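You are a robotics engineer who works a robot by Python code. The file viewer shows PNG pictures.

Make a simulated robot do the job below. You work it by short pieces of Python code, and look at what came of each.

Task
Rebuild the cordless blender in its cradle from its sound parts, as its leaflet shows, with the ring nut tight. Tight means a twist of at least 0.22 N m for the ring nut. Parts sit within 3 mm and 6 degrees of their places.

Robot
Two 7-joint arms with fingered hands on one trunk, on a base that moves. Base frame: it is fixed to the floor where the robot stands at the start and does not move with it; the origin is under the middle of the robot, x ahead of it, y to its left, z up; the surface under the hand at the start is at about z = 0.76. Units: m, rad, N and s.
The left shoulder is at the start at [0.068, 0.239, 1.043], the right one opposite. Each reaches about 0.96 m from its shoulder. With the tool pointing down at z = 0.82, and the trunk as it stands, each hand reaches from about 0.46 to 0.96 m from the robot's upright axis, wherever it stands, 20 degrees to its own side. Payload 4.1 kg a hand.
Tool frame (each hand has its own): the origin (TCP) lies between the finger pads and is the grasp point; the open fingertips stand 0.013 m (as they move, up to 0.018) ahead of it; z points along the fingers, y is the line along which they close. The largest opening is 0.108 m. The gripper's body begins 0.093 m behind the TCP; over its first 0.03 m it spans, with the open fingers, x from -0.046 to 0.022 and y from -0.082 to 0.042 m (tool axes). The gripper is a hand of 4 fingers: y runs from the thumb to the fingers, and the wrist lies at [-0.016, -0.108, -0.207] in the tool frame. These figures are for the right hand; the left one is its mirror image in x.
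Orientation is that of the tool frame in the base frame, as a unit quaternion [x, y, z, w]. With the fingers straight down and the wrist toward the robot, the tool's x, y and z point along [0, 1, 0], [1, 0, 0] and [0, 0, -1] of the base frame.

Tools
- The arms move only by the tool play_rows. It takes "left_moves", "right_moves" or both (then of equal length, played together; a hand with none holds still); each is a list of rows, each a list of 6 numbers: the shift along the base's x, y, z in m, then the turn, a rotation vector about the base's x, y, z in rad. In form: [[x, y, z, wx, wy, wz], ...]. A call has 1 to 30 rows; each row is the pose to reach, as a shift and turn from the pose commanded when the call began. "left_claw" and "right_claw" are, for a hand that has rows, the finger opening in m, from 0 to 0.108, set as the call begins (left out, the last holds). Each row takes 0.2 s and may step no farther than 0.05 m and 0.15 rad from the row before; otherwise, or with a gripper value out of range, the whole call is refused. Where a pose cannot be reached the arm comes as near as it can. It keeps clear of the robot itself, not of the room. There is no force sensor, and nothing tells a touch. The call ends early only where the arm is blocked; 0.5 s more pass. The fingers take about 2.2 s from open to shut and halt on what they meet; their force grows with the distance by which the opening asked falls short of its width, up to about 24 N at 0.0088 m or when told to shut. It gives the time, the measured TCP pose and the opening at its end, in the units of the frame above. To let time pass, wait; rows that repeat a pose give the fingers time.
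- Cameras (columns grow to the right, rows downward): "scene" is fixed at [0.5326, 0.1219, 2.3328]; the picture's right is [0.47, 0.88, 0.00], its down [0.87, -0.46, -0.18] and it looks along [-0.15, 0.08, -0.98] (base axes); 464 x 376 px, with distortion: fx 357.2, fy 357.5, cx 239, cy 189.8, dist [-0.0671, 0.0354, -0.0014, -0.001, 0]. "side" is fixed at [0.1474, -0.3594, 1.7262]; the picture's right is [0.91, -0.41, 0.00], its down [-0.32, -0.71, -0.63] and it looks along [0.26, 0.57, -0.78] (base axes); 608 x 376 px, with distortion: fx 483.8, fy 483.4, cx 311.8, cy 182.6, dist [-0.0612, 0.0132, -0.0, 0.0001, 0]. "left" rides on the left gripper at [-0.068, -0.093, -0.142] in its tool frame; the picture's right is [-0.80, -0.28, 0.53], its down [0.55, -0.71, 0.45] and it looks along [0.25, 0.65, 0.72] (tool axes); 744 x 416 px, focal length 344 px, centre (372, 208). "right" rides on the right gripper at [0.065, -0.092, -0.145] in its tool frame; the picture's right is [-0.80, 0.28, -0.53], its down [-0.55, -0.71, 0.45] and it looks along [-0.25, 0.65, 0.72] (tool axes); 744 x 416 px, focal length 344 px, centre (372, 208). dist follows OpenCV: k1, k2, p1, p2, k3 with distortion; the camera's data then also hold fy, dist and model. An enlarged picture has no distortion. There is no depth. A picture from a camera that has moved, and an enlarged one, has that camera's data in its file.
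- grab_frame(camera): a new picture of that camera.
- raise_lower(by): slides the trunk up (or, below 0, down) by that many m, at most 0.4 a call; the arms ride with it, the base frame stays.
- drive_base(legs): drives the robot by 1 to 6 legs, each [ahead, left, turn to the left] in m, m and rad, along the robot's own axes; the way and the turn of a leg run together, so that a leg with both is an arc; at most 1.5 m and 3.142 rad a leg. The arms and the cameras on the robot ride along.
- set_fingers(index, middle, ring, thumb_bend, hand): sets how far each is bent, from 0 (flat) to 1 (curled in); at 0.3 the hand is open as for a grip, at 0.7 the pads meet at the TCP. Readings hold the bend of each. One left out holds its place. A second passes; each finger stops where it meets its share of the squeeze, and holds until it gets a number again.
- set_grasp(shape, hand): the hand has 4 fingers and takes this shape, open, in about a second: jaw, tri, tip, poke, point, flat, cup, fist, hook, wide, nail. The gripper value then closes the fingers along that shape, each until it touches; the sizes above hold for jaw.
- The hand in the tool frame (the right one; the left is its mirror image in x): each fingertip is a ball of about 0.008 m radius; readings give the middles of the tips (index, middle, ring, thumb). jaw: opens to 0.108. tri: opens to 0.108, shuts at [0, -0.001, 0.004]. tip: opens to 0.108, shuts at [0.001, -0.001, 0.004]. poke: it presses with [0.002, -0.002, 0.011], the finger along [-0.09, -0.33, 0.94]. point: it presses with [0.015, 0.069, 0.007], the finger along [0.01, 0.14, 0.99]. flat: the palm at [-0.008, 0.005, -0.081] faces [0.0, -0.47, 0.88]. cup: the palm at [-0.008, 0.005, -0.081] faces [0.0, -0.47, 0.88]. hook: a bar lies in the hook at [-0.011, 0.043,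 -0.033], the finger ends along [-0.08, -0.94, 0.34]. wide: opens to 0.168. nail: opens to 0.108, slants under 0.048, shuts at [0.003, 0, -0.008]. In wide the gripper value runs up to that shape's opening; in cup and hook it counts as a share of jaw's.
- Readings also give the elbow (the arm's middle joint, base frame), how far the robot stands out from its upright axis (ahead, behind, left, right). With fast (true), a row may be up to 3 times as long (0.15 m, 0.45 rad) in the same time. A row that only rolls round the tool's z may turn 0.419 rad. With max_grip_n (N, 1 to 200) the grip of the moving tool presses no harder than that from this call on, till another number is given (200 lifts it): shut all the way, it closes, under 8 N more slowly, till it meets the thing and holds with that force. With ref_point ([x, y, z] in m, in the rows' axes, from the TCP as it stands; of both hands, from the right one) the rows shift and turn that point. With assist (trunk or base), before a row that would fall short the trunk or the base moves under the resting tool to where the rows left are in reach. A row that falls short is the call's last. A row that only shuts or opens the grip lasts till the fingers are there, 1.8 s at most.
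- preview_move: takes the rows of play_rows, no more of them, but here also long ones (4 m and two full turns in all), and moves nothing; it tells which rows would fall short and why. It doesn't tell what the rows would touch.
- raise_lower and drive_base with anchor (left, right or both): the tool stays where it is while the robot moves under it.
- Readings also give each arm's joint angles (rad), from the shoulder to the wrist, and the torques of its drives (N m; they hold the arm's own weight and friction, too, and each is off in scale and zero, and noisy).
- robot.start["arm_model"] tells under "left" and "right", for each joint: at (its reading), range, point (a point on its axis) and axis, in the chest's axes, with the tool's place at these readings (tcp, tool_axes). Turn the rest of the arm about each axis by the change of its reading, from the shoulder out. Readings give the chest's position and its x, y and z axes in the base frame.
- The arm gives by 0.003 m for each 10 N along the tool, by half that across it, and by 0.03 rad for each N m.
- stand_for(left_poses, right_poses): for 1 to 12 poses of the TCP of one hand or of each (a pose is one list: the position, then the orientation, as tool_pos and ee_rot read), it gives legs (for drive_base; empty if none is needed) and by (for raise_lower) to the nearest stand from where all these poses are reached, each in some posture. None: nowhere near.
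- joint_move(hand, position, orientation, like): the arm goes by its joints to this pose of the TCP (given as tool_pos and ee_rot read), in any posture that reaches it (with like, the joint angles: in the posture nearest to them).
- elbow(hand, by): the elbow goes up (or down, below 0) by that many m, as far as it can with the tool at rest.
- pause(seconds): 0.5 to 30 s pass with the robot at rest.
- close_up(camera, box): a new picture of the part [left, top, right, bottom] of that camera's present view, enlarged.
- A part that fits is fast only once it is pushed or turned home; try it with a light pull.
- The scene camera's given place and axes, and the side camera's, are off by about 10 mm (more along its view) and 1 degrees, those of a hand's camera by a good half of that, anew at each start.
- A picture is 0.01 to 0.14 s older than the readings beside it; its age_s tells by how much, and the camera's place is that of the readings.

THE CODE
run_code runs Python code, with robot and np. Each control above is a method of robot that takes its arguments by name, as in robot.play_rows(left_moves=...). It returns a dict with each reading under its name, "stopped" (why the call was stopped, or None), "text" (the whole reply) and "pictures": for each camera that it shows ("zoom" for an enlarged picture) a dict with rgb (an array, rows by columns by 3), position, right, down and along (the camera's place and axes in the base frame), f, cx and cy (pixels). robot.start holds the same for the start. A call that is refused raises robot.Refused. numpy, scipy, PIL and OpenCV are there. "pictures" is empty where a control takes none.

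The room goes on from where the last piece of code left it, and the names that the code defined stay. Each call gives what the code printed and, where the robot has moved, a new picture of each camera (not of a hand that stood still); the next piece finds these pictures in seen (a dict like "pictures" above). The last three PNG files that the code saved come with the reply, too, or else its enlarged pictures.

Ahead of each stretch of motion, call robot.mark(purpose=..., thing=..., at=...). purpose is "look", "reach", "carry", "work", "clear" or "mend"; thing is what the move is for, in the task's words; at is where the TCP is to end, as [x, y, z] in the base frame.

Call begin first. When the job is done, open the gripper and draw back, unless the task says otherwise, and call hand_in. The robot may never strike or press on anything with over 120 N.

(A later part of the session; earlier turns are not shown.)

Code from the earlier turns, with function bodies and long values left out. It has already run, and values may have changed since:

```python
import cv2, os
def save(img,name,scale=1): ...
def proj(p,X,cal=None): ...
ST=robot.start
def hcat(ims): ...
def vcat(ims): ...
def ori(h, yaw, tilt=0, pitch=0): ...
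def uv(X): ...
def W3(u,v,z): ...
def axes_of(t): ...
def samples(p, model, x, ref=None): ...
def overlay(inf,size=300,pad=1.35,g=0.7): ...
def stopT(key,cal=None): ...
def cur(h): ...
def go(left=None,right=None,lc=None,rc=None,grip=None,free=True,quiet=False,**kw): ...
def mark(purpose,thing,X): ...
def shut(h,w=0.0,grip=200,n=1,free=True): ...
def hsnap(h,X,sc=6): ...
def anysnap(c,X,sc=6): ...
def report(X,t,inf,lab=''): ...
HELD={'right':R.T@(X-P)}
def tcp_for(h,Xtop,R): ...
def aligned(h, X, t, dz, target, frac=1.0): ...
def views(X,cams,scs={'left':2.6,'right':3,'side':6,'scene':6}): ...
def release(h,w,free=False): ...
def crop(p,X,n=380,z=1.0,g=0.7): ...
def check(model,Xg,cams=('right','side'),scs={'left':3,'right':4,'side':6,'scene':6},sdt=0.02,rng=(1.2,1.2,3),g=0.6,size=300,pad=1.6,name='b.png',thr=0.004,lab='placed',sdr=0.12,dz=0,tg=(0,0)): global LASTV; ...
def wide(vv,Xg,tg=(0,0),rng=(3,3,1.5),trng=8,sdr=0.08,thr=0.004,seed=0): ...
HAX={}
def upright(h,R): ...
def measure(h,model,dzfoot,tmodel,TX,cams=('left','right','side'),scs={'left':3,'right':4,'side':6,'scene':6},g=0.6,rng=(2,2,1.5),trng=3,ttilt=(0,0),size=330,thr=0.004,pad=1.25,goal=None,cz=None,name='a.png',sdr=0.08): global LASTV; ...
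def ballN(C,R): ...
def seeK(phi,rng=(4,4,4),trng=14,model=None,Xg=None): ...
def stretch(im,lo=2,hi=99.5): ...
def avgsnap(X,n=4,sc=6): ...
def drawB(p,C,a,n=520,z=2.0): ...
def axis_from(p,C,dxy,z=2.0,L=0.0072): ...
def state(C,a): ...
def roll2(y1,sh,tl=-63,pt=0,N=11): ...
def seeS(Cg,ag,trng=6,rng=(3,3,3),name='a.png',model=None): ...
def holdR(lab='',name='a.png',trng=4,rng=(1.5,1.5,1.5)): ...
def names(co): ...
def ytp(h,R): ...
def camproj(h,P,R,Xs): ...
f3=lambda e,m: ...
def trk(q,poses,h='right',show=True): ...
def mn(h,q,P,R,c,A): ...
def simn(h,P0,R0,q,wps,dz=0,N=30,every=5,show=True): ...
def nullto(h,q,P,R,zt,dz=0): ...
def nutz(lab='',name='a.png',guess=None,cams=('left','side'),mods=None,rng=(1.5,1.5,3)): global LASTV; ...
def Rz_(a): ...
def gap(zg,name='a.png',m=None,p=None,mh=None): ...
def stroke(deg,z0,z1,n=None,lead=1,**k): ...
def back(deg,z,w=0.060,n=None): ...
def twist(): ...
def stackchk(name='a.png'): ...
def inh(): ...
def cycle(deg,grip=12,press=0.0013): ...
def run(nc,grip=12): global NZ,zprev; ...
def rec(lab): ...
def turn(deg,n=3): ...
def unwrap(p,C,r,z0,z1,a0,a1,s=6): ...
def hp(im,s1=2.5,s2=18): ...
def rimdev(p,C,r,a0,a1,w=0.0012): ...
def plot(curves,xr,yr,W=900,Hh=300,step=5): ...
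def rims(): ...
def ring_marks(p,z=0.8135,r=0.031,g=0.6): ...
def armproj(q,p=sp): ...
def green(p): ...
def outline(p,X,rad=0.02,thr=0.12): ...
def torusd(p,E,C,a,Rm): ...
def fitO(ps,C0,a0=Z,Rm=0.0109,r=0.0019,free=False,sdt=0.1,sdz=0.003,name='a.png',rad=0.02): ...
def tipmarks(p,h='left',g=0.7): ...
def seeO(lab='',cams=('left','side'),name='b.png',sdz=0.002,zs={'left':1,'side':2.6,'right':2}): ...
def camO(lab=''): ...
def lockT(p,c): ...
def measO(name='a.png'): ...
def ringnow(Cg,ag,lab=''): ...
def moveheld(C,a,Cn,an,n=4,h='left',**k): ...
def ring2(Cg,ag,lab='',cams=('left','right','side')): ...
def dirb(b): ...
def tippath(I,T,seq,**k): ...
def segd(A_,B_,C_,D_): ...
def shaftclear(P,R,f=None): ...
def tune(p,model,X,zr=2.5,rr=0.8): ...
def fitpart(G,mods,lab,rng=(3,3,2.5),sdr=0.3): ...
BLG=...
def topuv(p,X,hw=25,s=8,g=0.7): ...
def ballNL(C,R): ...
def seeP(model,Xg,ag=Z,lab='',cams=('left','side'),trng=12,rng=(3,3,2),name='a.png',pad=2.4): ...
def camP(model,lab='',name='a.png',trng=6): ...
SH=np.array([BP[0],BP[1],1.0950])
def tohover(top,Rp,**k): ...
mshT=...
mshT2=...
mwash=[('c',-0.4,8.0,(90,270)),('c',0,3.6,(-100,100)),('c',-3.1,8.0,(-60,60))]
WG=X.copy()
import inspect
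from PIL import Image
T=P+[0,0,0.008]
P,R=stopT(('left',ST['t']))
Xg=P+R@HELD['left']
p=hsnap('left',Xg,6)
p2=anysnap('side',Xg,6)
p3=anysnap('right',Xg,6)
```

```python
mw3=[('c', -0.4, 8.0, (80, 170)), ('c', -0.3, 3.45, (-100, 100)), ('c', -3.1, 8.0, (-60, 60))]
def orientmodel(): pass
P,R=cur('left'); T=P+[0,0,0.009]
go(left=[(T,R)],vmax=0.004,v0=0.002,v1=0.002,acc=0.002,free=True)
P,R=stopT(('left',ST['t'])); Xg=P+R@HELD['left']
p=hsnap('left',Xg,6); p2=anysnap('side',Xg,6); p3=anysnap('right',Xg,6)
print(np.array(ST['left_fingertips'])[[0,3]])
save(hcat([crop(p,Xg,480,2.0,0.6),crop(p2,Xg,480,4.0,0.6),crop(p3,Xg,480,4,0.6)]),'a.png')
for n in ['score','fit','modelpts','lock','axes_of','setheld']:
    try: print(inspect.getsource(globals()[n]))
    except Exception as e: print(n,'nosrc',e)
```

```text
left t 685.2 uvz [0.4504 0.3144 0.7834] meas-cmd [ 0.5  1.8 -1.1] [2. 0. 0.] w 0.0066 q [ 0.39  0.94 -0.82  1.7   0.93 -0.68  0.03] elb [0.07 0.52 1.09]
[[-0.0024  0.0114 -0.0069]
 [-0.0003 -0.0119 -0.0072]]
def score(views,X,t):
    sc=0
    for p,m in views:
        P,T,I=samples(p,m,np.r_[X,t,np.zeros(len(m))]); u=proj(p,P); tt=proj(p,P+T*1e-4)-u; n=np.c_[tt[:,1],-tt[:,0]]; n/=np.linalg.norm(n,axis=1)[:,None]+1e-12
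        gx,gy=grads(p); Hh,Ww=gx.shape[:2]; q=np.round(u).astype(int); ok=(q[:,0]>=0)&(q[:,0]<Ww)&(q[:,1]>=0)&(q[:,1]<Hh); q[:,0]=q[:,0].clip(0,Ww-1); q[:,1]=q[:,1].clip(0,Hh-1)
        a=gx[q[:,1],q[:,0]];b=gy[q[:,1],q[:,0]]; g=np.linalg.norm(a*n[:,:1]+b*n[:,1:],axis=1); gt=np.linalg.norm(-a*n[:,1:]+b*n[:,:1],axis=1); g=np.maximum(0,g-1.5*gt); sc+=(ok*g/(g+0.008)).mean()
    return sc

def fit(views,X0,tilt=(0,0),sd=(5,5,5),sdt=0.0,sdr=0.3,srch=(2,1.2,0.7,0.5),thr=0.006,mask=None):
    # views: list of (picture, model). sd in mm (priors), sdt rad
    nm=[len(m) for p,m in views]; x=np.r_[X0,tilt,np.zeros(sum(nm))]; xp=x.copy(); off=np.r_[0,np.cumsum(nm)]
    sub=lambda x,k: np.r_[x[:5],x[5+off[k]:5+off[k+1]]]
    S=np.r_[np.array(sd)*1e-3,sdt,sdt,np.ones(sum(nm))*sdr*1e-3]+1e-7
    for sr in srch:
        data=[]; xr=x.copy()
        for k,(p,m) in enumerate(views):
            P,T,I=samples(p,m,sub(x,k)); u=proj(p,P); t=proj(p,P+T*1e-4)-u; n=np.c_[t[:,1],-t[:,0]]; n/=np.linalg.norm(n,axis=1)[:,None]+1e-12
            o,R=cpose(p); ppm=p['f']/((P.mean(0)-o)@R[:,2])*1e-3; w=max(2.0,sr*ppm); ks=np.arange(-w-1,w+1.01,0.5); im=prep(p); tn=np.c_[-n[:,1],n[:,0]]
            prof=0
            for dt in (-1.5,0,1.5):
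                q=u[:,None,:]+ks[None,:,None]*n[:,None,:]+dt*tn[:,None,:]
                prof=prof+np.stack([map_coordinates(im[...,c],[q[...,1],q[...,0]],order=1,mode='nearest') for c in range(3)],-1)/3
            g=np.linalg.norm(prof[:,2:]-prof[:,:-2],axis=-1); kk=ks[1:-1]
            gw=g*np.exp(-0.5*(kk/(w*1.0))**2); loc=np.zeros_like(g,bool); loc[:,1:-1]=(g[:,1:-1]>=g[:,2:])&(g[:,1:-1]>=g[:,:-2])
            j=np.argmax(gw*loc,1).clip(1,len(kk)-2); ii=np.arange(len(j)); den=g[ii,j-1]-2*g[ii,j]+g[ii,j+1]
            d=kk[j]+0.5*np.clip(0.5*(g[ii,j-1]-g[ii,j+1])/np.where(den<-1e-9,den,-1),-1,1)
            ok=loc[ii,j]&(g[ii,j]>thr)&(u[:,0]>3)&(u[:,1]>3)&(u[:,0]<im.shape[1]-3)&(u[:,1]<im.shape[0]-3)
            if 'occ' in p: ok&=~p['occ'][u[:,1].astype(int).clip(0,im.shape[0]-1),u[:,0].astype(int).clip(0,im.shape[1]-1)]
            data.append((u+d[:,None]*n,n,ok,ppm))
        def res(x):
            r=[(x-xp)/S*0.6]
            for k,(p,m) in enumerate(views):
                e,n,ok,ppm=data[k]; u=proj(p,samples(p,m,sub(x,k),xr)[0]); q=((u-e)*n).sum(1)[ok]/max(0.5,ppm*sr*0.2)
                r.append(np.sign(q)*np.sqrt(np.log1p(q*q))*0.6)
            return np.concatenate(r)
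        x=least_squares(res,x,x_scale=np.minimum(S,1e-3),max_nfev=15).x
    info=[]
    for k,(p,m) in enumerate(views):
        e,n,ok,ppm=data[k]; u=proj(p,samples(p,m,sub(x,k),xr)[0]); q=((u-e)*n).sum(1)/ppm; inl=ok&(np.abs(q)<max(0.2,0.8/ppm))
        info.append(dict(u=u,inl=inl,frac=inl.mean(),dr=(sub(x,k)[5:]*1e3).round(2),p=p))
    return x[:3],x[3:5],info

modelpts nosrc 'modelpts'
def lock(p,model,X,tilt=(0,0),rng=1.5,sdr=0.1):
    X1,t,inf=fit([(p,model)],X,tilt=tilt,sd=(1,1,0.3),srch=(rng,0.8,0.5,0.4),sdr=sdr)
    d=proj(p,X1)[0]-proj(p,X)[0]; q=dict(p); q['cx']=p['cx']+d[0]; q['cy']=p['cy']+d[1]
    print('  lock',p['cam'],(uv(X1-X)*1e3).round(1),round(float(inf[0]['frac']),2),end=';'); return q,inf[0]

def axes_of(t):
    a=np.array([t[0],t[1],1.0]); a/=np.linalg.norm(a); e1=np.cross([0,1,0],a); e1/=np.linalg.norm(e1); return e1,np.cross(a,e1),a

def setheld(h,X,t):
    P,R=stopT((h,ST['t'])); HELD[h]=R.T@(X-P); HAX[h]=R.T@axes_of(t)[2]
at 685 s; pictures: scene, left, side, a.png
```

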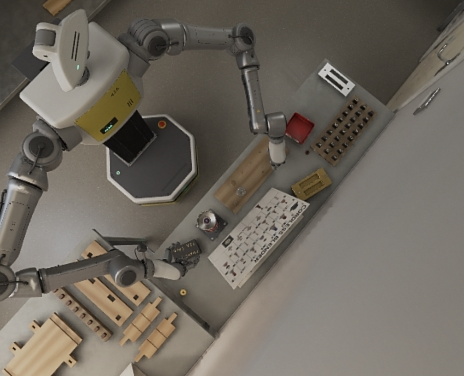

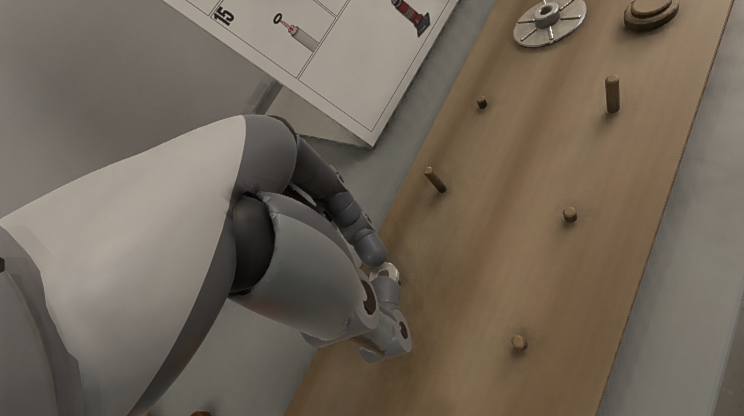

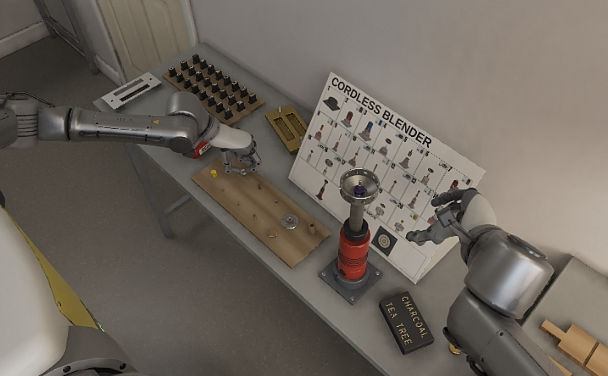

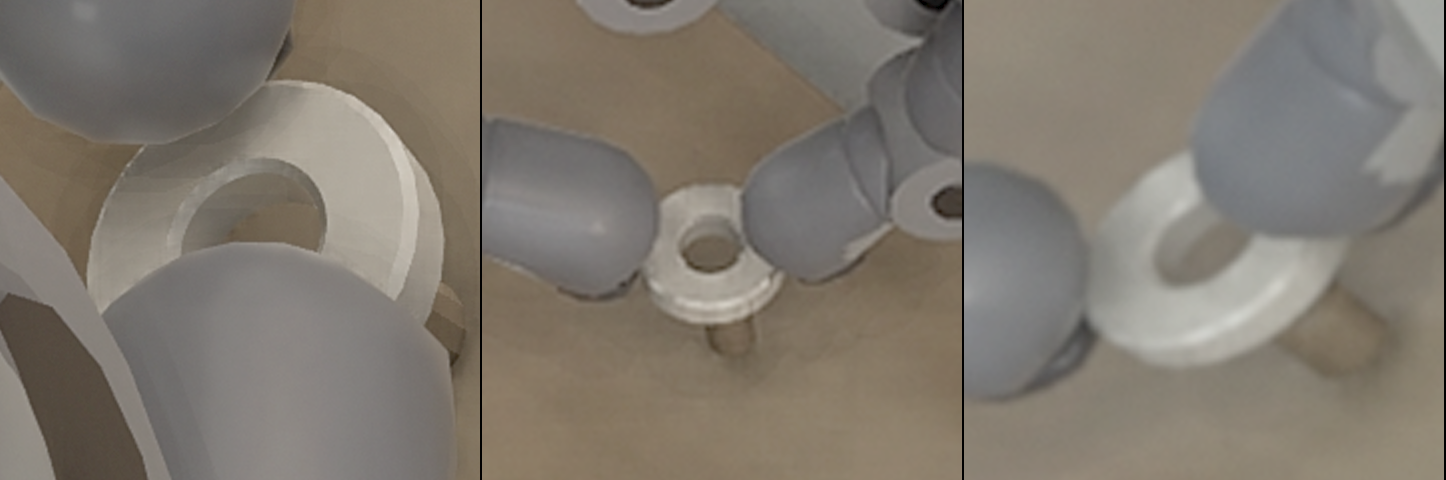

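```python
mwL=[('c', -0.4, 8.0, (100, 175)), ('c', -0.4, 8.0, (215, 260)), ('c', -0.3, 3.4, (100,260)), ('c', -3.1, 8.0, (-60, 20))]
P,R=stopT(('left',ST['t'])); Xg=P+R@HELD['left']
p=hsnap('left',Xg,6)
# show angle convention
def showang(p,X,r=8.0,z=-0.4,size=500,zz=2.0):
    im=crop(p,X,size,zz,0.6).copy(); u0=proj(p,X)[0]
    for a0 in range(0,360,30):
        Pp,_,_=samples(p,[('c',z,r,(a0-1,a0+1))],np.r_[X,0,0,0]); q=(proj(p,Pp).mean(0)-u0)*zz+size/2
        cv2.putText(im,str(a0),(int(q[0])-12,int(q[1])+4),0,0.45,(255,0,0),1,cv2.LINE_AA)
    return im
p2=anysnap('side',Xg,6); p3=anysnap('right',Xg,6)
save(hcat([showang(p,Xg),showang(p2,Xg,zz=5),showang(p3,Xg,zz=4)]),'a.png')
```

```text
at 685 s; pictures: a.png
```

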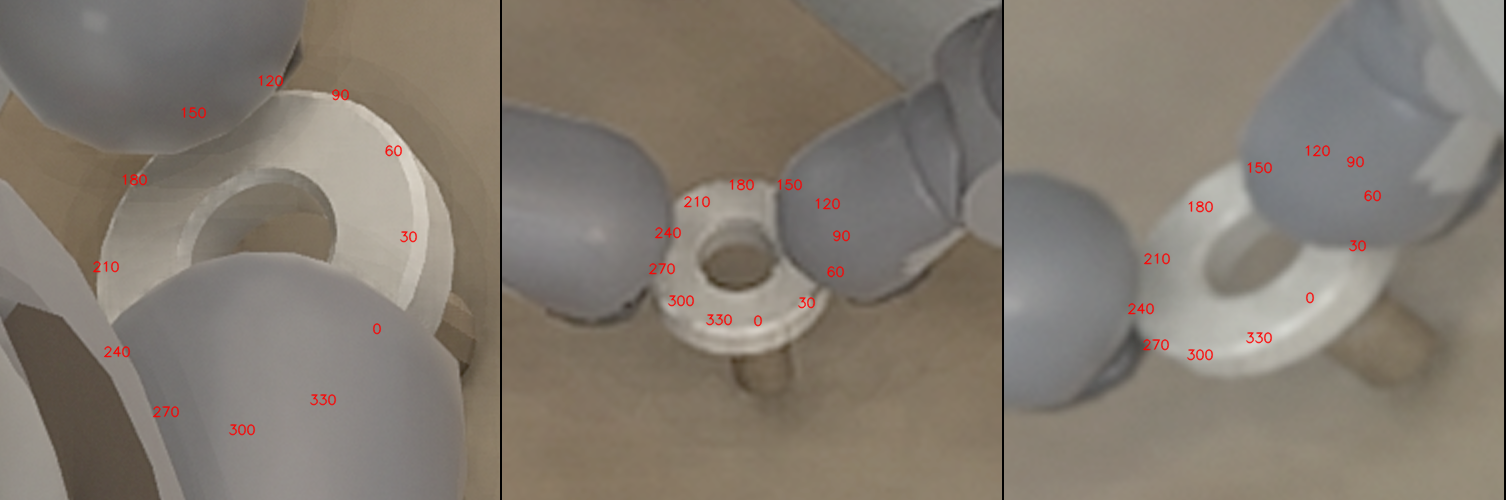

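```python
mwH={'left':[('c',-0.4,8.0,(15,112)),('c',-0.4,8.0,(182,225)),('c',0,7.55,(15,75)),('c',0,3.6,(25,105)),('c',-0.3,3.3,(130,215)),('c',-2.9,8.0,(10,55))],
     'side':[('c',-0.4,8.0,(160,235)),('c',0,3.55,(-90,90)),('c',-0.3,3.3,(120,240)),('c',-2.9,8.0,(-55,35))],
     'right':[('c',-0.4,8.0,(160,250)),('c',0,3.55,(-90,20)),('c',-2.9,8.0,(-60,25))]}
a=R@HAX['left']
for nm,vv in (('L',[(p,mwH['left'])]),('S',[(p2,mwH['side'])]),('R',[(p3,mwH['right'])]),('LSR',[(p,mwH['left']),(p2,mwH['side']),(p3,mwH['right'])])):
    X,t,inf=wide(vv,Xg,(0,0),rng=(3,3,3),trng=15,sdr=0.05); report(X,t,inf,nm); print('   in hand',(R.T@(X-P)*1e3).round(1),(R.T@axes_of(t)[2]).round(3))
    if nm=='L': XL,tL,infL=X,t,inf
save(hcat([overlay(i,380,1.5,0.7) for i in infL+inf]),'a.png')
```

```text
L uvz [0.451  0.313  0.7842] tilt deg uv [-4.41 -7.46] [('left', 0.82, [-0.07, 0.02, -0.01, 0.09, -0.0, 0.07])]
   in hand [-0.6  1.3 -0.7] [-0.149  0.021 -0.989]
S uvz [0.4498 0.314  0.7845] tilt deg uv [-5.61 -9.26] [('side', 0.91, [-0.02, -0.03, 0.05, 0.03])]
   in hand [-0.6 -0.2 -1. ] [-0.185  0.023 -0.982]
R uvz [0.4509 0.3131 0.7851] tilt deg uv [ -6.19 -10.63] [('right', 0.87, [-0.0, -0.07, 0.08])]
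   in hand [-0.7  1.2 -1.7] [-0.209  0.03  -0.978]
LSR uvz [0.4498 0.3132 0.7855] tilt deg uv [-6.8  -8.71] [('left', 0.76, [-0.05, -0.03, 0.06, -0.01, 0.08, -0.07]), ('side', 0.74, [-0.02, 0.05, 0.04, 0.04]), ('right', 0.4, [-0.03, -0.0, -0.01])]
   in hand [-1.3  0.3 -2.1] [-0.19   0.001 -0.982]
at 685 s; pictures: a.png
```

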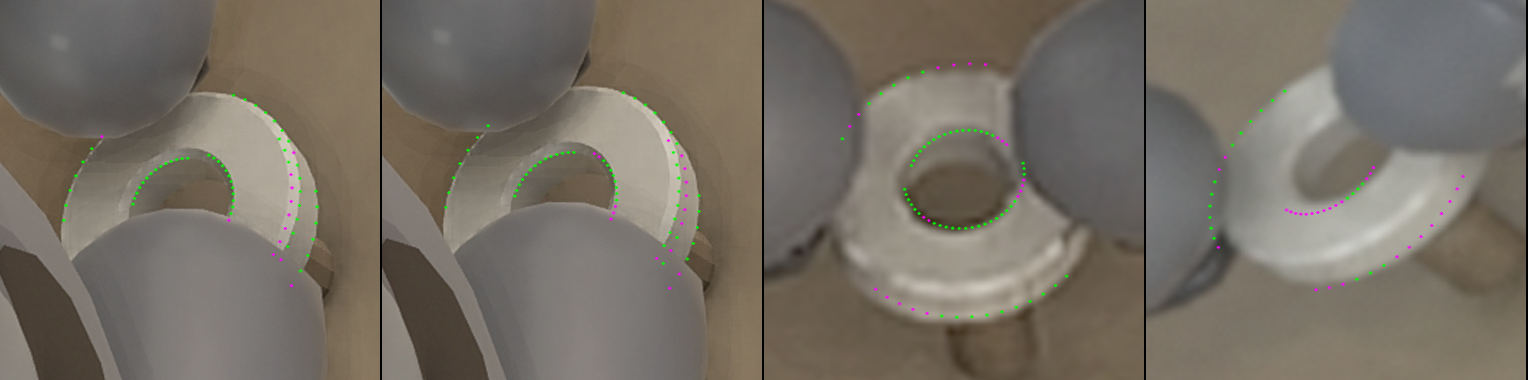

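```python
HELD['left']=np.array([-0.6,0.9,-0.9])*1e-3; HAX['left']=np.array([-0.17,0.022,-0.985]); HAX['left']/=np.linalg.norm(HAX['left'])
Rp=upright('left',ori('left',-42,3))
print('tool z uv',uv(Rp[:,2]).round(3),'tool x',uv(Rp[:,0]).round(3),'tool y',uv(Rp[:,1]).round(3))
H=tcp_for('left',np.array([SH[0],SH[1],1.1045]),Rp); print(uv(H))
Image.fromarray(np.zeros((8,8,3),np.uint8)).save('s.png')
```

```text
tool z uv [-0.098 -0.141 -0.985] tool x [ 0.661  0.731 -0.17 ] tool y [ 0.744 -0.668  0.022]
[ 0.4278 -0.0739  1.1035]
(h, P0, R0, q, wps, dz=0, N=30, every=5, show=True)
at 685 s; pictures: s.png
```

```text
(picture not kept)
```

```python
P,R=cur('left')
wps=[(P+W3(0.002,0,0.04),R),((P+H)/2*[1,1,0]+[0,0,1.02]+W3(0,0.02,0),Rp),(H+W3(0,0.045,0.028),Rp),(H+[0,0,0.028],Rp),(H,Rp),(H-[0,0,0.02],Rp)]
_=simn('left',P,R,np.array(ST['left_joint angles']),wps,every=3)
print(ytp('left',Rp))
Image.fromarray(np.zeros((8,8,3),np.uint8)).save('s.png')
```

```text
[0.452 0.312 0.822] (-38, 0, 0) m0.75 [ 0.42  0.99 -0.8   1.77  0.96 -0.73  0.06] elb [0.07 0.53 1.11] fore [0.33 0.34 1.03] wr [0.38 0.39 1.03] leaf 0.058 top 0.765
[0.449 0.269 0.874] (-39, 3, 0) m0.62 [ 0.47  1.   -0.78  1.89  0.98 -0.84  0.16] elb [0.09 0.53 1.12] fore [0.33 0.31 1.08] wr [0.38 0.36 1.08] leaf 0.065 top 0.747
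[0.445 0.223 0.927] (-40, 5, 1) m0.52 [ 0.54  0.99 -0.76  2.    1.01 -0.95  0.27] elb [0.11 0.53 1.13] fore [0.33 0.28 1.13] wr [0.38 0.32 1.13] leaf 0.093 top 0.730
[0.442 0.176 0.979] (-41, 8, 1) m0.44 [ 0.64  0.97 -0.75  2.07  1.06 -1.04  0.37] elb [0.14 0.51 1.14] fore [0.33 0.25 1.17] wr [0.39 0.28 1.18] leaf 0.122 top 0.717
[0.438 0.127 1.029] (-42, 10, 1) m0.40 [ 0.74  0.91 -0.75  2.12  1.09 -1.14  0.48] elb [0.17 0.49 1.15] fore [0.33 0.21 1.22] wr [0.39 0.24 1.23] leaf 0.148 top 0.703
[0.434 0.069 1.067] (-42, 10, 1) m0.37 [ 0.86  0.82 -0.78  2.14  1.05 -1.24  0.62] elb [0.21 0.46 1.16] fore [0.32 0.16 1.25] wr [0.38 0.18 1.27] leaf 0.169 top 0.675
[0.43  0.01  1.106] (-42, 10, 1) m0.38 [ 0.98  0.71 -0.81  2.13  1.03 -1.33  0.74] elb [0.25 0.41 1.17] fore [0.32 0.11 1.29] wr [0.38 0.12 1.3 ] leaf 0.189 top 0.652
[ 0.428 -0.049  1.131] (-42, 10, 1) m0.44 [ 1.09  0.59 -0.85  2.08  1.01 -1.38  0.83] elb [0.28 0.36 1.19] fore [0.32 0.05 1.31] wr [0.38 0.06 1.33] leaf 0.202 top 0.624
[ 0.428 -0.074  1.109] (-42, 10, 1) m0.48 [ 1.07  0.53 -0.9   2.04  0.94 -1.36  0.84] elb [0.28 0.34 1.17] fore [0.32 0.03 1.29] wr [0.38 0.04 1.31] leaf 0.190 top 0.591
[ 0.428 -0.074  1.083] (-42, 10, 1) m0.49 [ 1.04  0.52 -0.93  2.03  0.89 -1.33  0.83] elb [0.27 0.34 1.16] fore [0.32 0.03 1.26] wr [0.38 0.04 1.28] leaf 0.177 top 0.574
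(-42, 10, 1)
at 685 s; pictures: s.png
```

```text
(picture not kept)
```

```python
mark('carry','white washer',H-[0,0,0.019])
tohover(1.1045,Rp)
X,t=measure('left',mwH,-0.0032,mshT,SH,scs={'left':5,'right':4.5,'side':6},trng=8,cz=1.092)
print(np.array(ST['left_fingertips'])[[0,3]],(HELD['left']*1e3).round(1),HAX['left'].round(3))
```

```text
left t 690.6 uvz [ 0.4298 -0.0738  1.1022] meas-cmd [ 2.1  0.2 -1.3] [-0. -0. -4.] w 0.0069 q [ 1.07  0.53 -0.91  2.04  0.92 -1.36  0.84] elb [0.28 0.34 1.17]
  lock left [0.2 0.  0. ] 0.34;  lock right [-0.3  0.2  0. ] 0.62;  lock side [-0.3 -0.1  0. ] 0.7;
held uvz [ 0.4294 -0.0741  1.104 ] tilt deg uv [-4.26 -5.22] [('left', 0.58, [0.14, 0.01, 0.06, 0.28, -0.25, -0.01]), ('right', 0.87, [-0.1, -0.24, 0.13]), ('side', 0.94, [0.06, -0.08, 0.23, -0.14])]
FOOT - TARGET mm [1.44 1.   5.79]  vs guess [-0.5  0.3  0.8] [-2.1 -6.5]
[[-0.0024  0.0114 -0.0069]
 [-0.0009 -0.0133 -0.0078]] [-0.9  0.4 -1.7] [-0.285  0.028 -0.958]
at 691 s; pictures: scene, left, side, a.png
```

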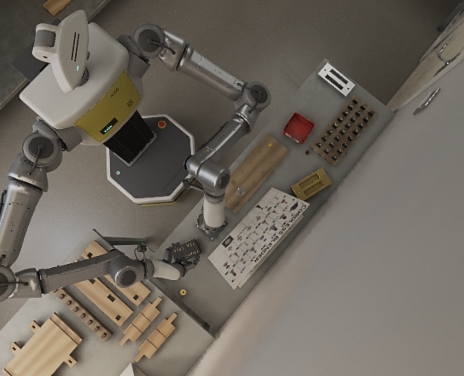

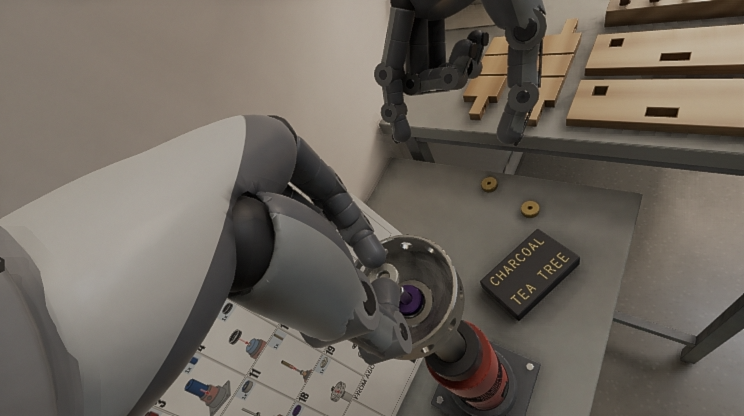

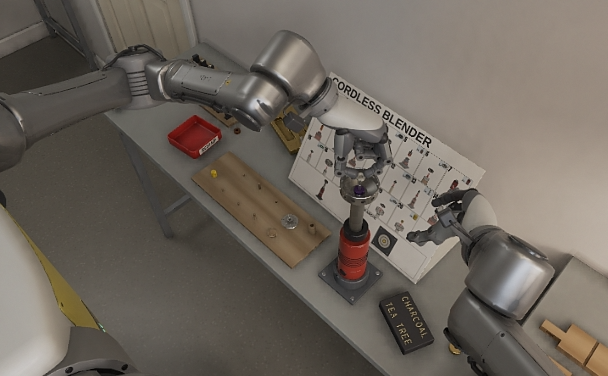

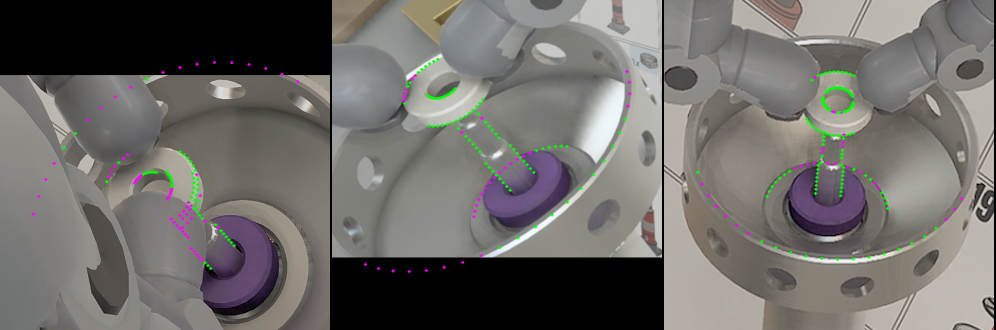

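```python
Pn,Rn=aligned('left',X,t,-0.0032,np.array([SH[0],SH[1],1.0978]),0.7)
print(ytp('left',Rn))
go(left=[(Pn,Rn)],vmax=0.006,v0=0.003,v1=0.002,acc=0.003,free=False)
mwH['left']=[('c',-0.4,8.0,(15,100)),('c',-0.4,8.0,(182,225)),('c',0,3.6,(25,105)),('c',-0.3,3.3,(130,215)),('c',-2.9,8.0,(10,55))]
X,t=measure('left',mwH,-0.0032,mshT,SH,scs={'left':5,'right':5,'side':6},trng=8,cz=1.092,size=460)
print(np.array(ST['left_fingertips'])[[0,3]],(HELD['left']*1e3).round(1),HAX['left'].round(3))
```

```text
(-42, 14, 2)
left t 691.5 uvz [ 0.4285 -0.0747  1.0992] meas-cmd [-1.2 -1.2  0.1] [ 2. -1.  0.] w 0.0065 q [ 1.03  0.53 -0.87  2.04  0.97 -1.32  0.84] elb [0.27 0.35 1.16]
  lock left [-1.  -0.5 -0.1] 0.1;  lock right [-0.4  0.1  0.1] 0.58;  lock side [-0.4 -0.2  0.1] 0.67;
held uvz [ 0.4276 -0.0751  1.1008] tilt deg uv [-1.46 -0.96] [('left', 0.73, [-0.05, 0.02, 0.01, 0.13, 0.02]), ('right', 0.98, [-0.1, -0.04, 0.34]), ('side', 0.91, [-0.01, -0.09, 0.07, -0.01])]
FOOT - TARGET mm [-0.54 -0.23  2.58]  vs guess [ 0.6  0.5 -0.3] [-0.4  0.6]
[[-0.0024  0.0114 -0.0069]
 [-0.0009 -0.0133 -0.0078]] [-0.   0.5 -1.6] [-0.277  0.018 -0.961]
at 692 s; pictures: scene, left, side, a.png
```

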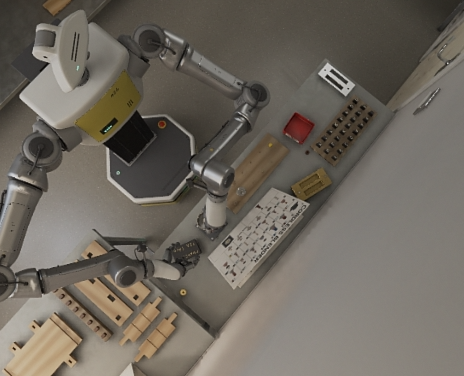

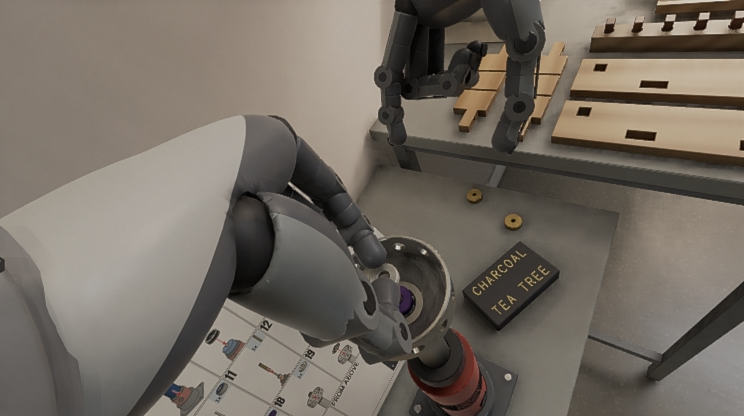

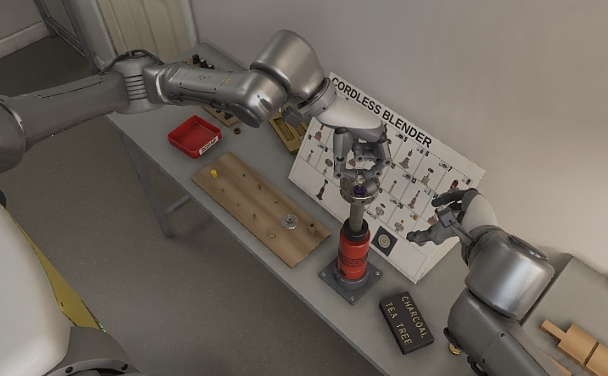

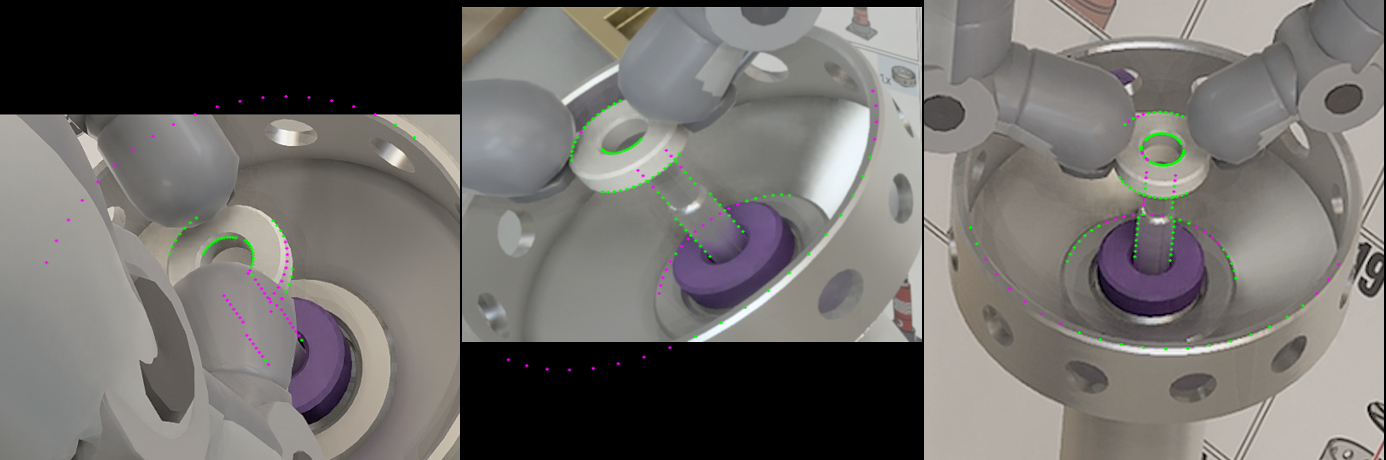

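```python
X,t=measure('left',mwH,-0.0032,mshT,SH,cams=('right','side'),scs={'left':5,'right':5,'side':6},trng=5,cz=1.092,size=460)
print((HELD['left']*1e3).round(1),HAX['left'].round(3))
```

```text
lock right [-0.4  0.1  0.1] 0.55;  lock side [-0.3 -0.1  0.1] 0.68;
held uvz [ 0.4275 -0.075   1.1006] tilt deg uv [-1.58 -1.07] [('right', 0.94, [-0.06, -0.11, 0.27]), ('side', 0.94, [-0.01, -0.06, 0.08, -0.04])]
FOOT - TARGET mm [-0.56 -0.06  2.44]  vs guess [-0.   0.2 -0.1] [-0.1 -0.1]
[ 0.1  0.4 -1.5] [-0.28   0.018 -0.96 ]
at 692 s; pictures: a.png
```

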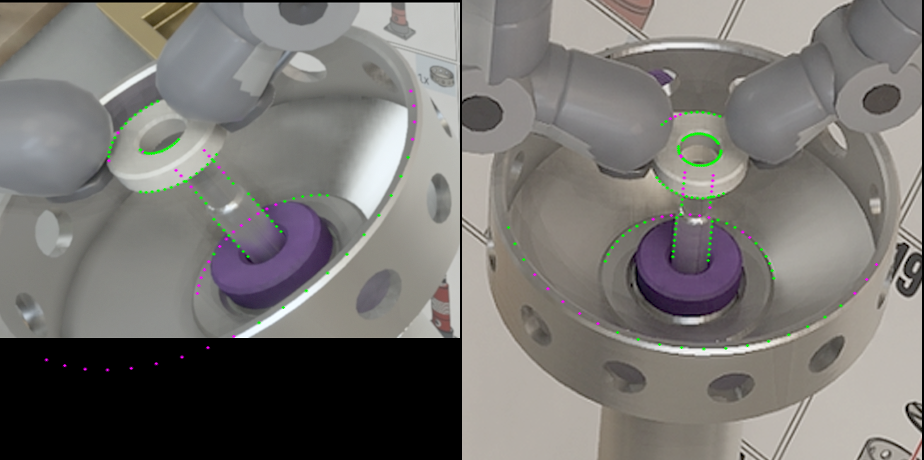

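```python
P,R=cur('left')
go(left=[(P+W3(0.0002,0,-0.0085),R)],vmax=0.003,v0=0.0015,v1=0.002,acc=0.002,free=False)
X,t=measure('left',mwH,-0.0032,mshT2,SH,cams=('right','side'),scs={'left':5,'right':5,'side':6},trng=7,cz=1.088,size=460)
print(np.array(ST['left_fingertips'])[[0,3]],(HELD['left']*1e3).round(1),HAX['left'].round(3))
```

```text
left t 692.8 uvz [ 0.4287 -0.0747  1.0907] meas-cmd [-0.8  0.7 -1. ] [ 4. -0.  1.] w 0.0075 q [ 1.02  0.53 -0.88  2.03  0.95 -1.3   0.83] elb [0.27 0.35 1.16]
  lock right [-0.3  0.1 -0.5] 0.54;  lock side [-0.4 -0.3 -0. ] 0.78;
held uvz [ 0.4279 -0.0745  1.0927] tilt deg uv [-0.69 -1.78] [('right', 0.98, [-0.04, -0.12, 0.21]), ('side', 0.83, [-0.05, -0.07, 0.07, 0.04])]
FOOT - TARGET mm [-0.24  0.43 -5.46]  vs guess [-0.5 -0.7  1.6] [ 1.1 -0.2]
[[-0.0024  0.0114 -0.0069]
 [-0.0007 -0.013  -0.0092]] [-1.1  0.5 -2.8] [-0.277  0.038 -0.96 ]
at 693 s; pictures: scene, left, side, a.png
```

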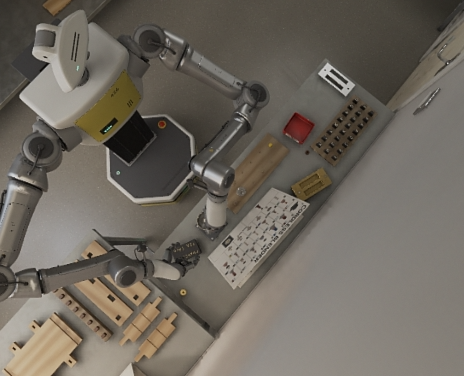

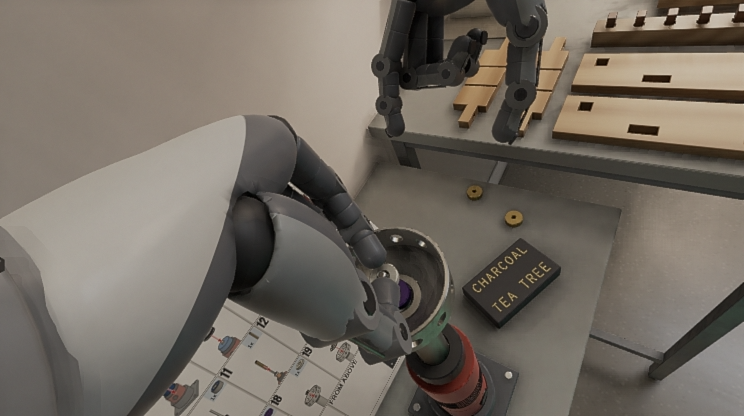

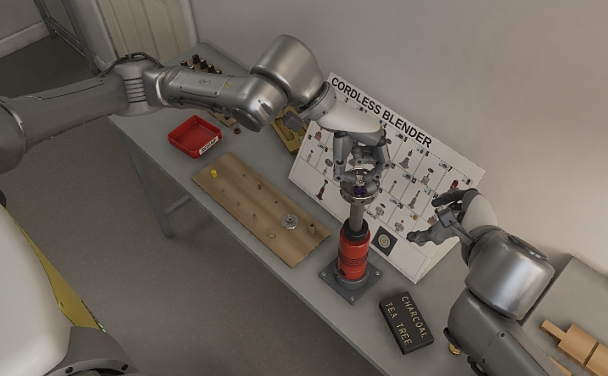

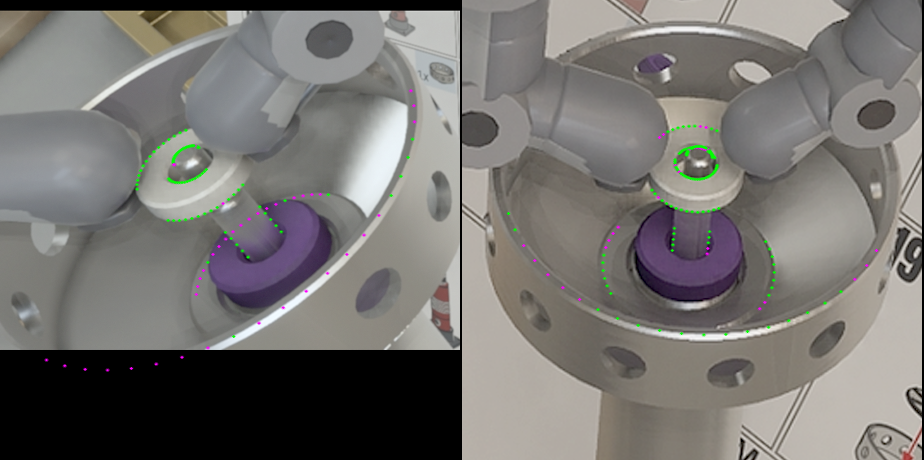

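```python
P,R=cur('left')
go(left=[(P+W3(0.0001,-0.0003,-0.0068),R)],vmax=0.003,v0=0.002,v1=0.0015,acc=0.002,free=False)
X,t=measure('left',mwH,-0.0032,mshT2,SH,cams=('right','side'),scs={'left':5,'right':5,'side':6},trng=7,cz=1.085,size=460)
print(np.array(ST['left_fingertips'])[[0,3]],(HELD['left']*1e3).round(1),HAX['left'].round(3))
```

```text
left t 693.9 uvz [ 0.4288 -0.075   1.0839] meas-cmd [-0.8  0.1  0.7] [ 5. -2. -0.] w 0.0066 q [ 1.01  0.53 -0.89  2.03  0.94 -1.3   0.83] elb [0.27 0.35 1.15]
  lock right [-0.8  0.5 -0.1] 0.55;  lock side [-0.5 -0.5 -0.1] 0.51;
held uvz [ 0.4276 -0.074   1.0859] tilt deg uv [-1.97 -7.09] [('right', 0.79, [0.03, -0.0, 0.27]), ('side', 0.78, [-0.03, -0.1, 0.06, -0.02])]
FOOT - TARGET mm [ -0.46   1.21 -12.3 ]  vs guess [-0.4  1.4 -1.8] [ 0.8 -5.4]
[[-0.0024  0.0114 -0.0069]
 [-0.001  -0.0132 -0.0073]] [ 0.  -0.8 -1.3] [-0.354  0.083 -0.932]
at 694 s; pictures: scene, left, side, a.png
```

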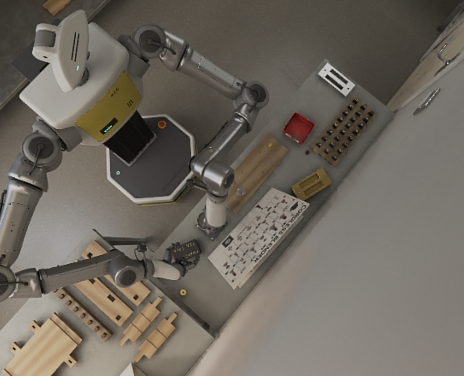

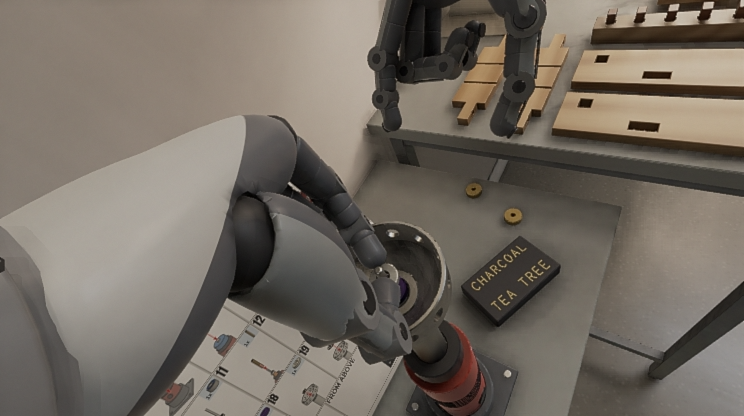

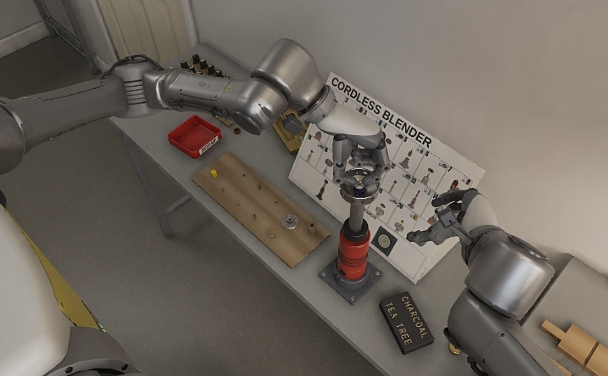

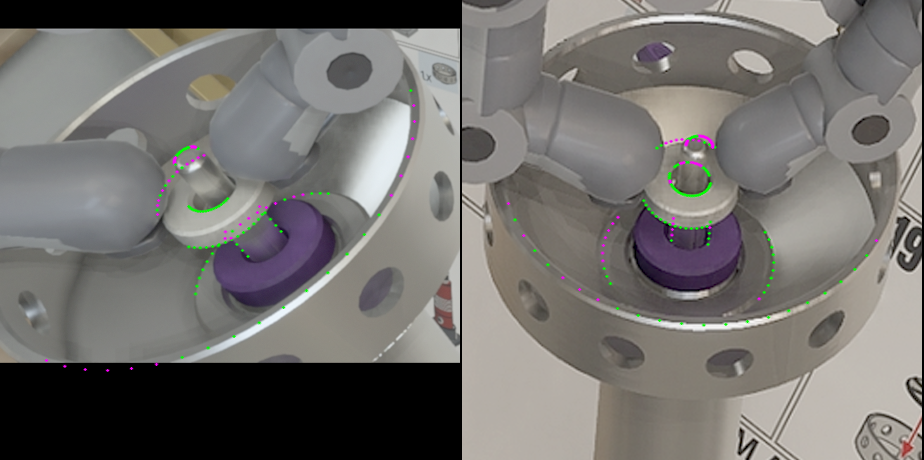

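```python
P,R=cur('left'); mark('clear','white washer',P+[0,0,0.025])
release('left',0.014)
vs=views(np.array([SH[0],SH[1],1.08]),('right','side'),{'right':6,'side':6})
save(hcat([crop(vs[c],np.array([SH[0],SH[1],1.08]),480,z,0.7) for c,z in (('right',1.2),('side',1.8))]),'a.png')
```

```text
left t 695.0 uvz [ 0.4288 -0.075   1.0839] meas-cmd [-0.7 -0.1  1. ] [ 5. -1. -0.] w 0.0131 q [ 1.01  0.53 -0.89  2.03  0.94 -1.3   0.83] elb [0.27 0.35 1.15]
at 695 s; pictures: scene, left, side, a.png
```

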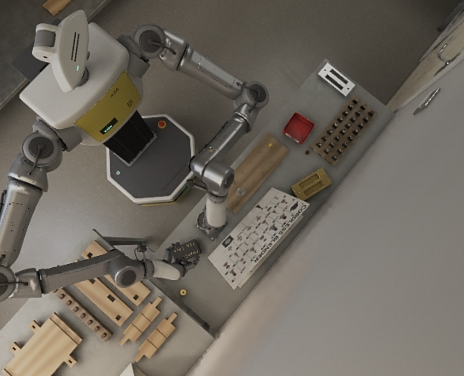

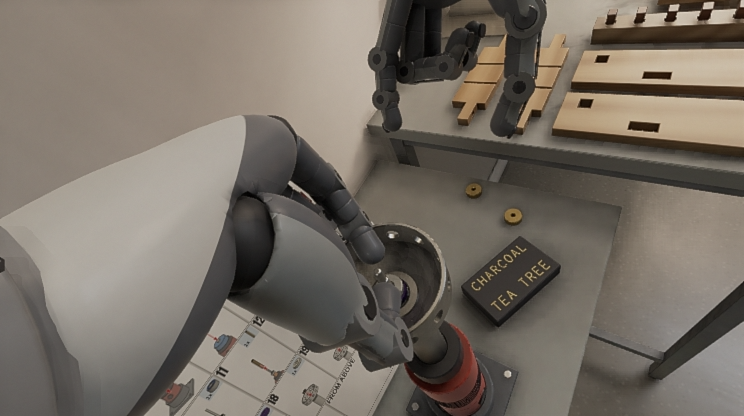

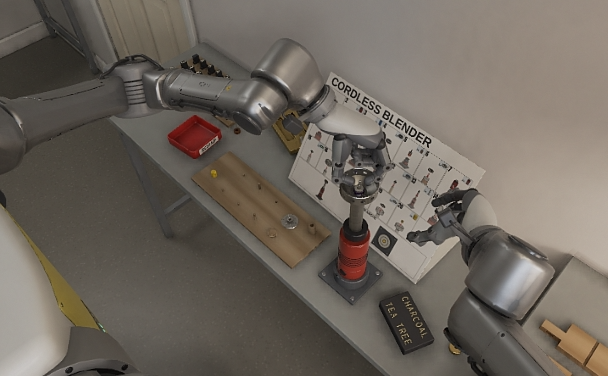

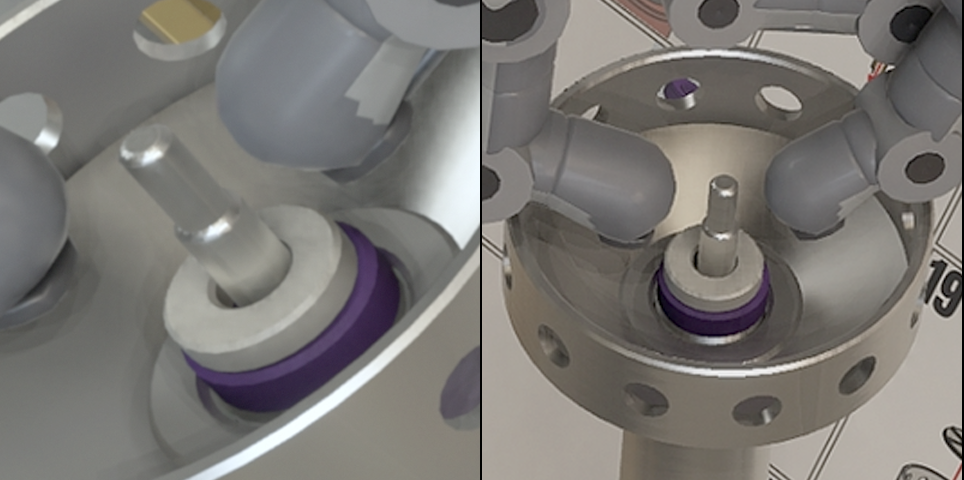

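```python
mwP=[('c',-0.4,8.0,(100,150)),('c',-0.4,8.0,(210,260)),('c',0,3.55,(-90,90)),('c',0,7.55,(-70,70)),('c',-2.9,8.0,(-70,70))]
Xw,tw=check(mwP,np.array([SH[0],SH[1],1.0737]),cams=('right','side'),scs={'right':6,'side':6},sdt=0.05,rng=(1.5,1.5,2),name='b.png',lab='washer')
vs=views(BLG,('side','right','scene'),{'side':6,'right':6,'scene':6})
save(hcat([crop(vs[c],BLG,480,z,0.7) for c,z in (('side',3.2),('right',2.5),('scene',5))]),'a.png')
```

```text
washer uvz [ 0.427  -0.0746  1.0759] tilt deg uv [-0.56 -1.33] [('right', 0.96, [-0.07, 0.07, -0.23, 0.3, 0.01]), ('side', 0.96, [-0.2, -0.12, 0.17, 0.56, 0.16])]
at 695 s; pictures: b.png, a.png
```

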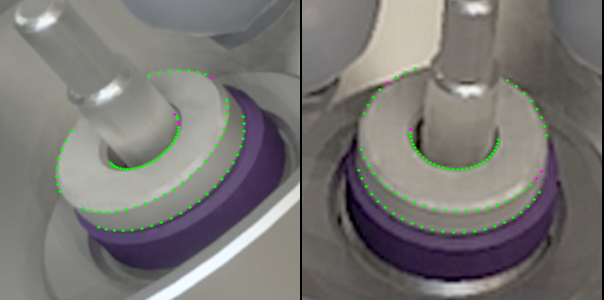

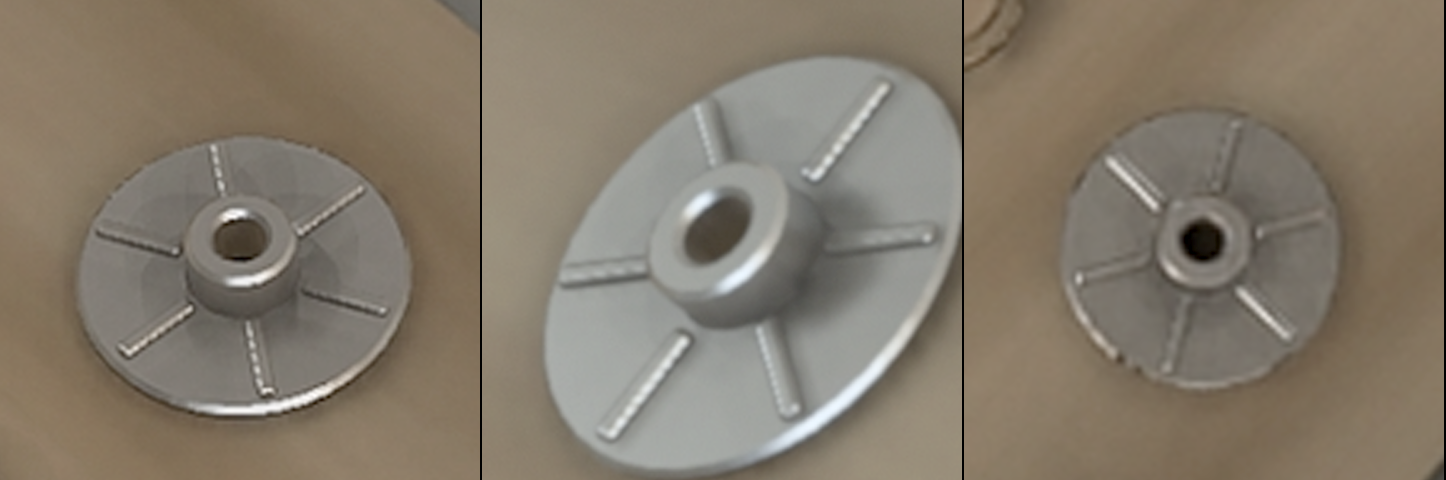

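```python
C=np.array([SH[0],SH[1],1.078]); vs=views(C,('right','side'),{'right':6,'side':6})
mS=[('c',-0.5,9.05,(-100,100)),('c',-4.8,9.0,(-60,60))]
mTip=[('c',-0.6,2.3,(90,270)),('s',-10,-1.5,2.3),('s',-17,-13.5,2.95)]
mRim=[('c',0,32.1,(-70,70))]
out=[]
for nm,m,z in (('seal',mS,1.0706),('washer',mwP,1.0750),('tip',mTip,1.095)):
    X,t,inf=wide([(vs[c],m) for c in vs],np.array([SH[0],SH[1],z]),(0,0),rng=(2,2,3),trng=0,sdr=0.1); report(X,t,inf,nm); out.append(vcat([overlay(i,330,1.6,0.7) for i in inf]))
save(hcat(out),'a.png')
```

```text
seal uvz [ 0.4274 -0.0745  1.0719] tilt deg uv [ 0. -0.] [('right', 0.87, [-0.16, -0.01]), ('side', 0.89, [0.08, 0.24])]
washer uvz [ 0.427  -0.0746  1.0758] tilt deg uv [-0.  0.] [('right', 0.89, [0.01, 0.13, -0.26, 0.3, -0.03]), ('side', 0.98, [-0.15, -0.01, 0.12, 0.5, 0.13])]
tip uvz [ 0.4276 -0.0745  1.095 ] tilt deg uv [-0. -0.] [('right', 0.8, [-0.0, -0.04, 0.02]), ('side', 0.94, [-0.26, -0.01, 0.04])]
at 695 s; pictures: a.png
```

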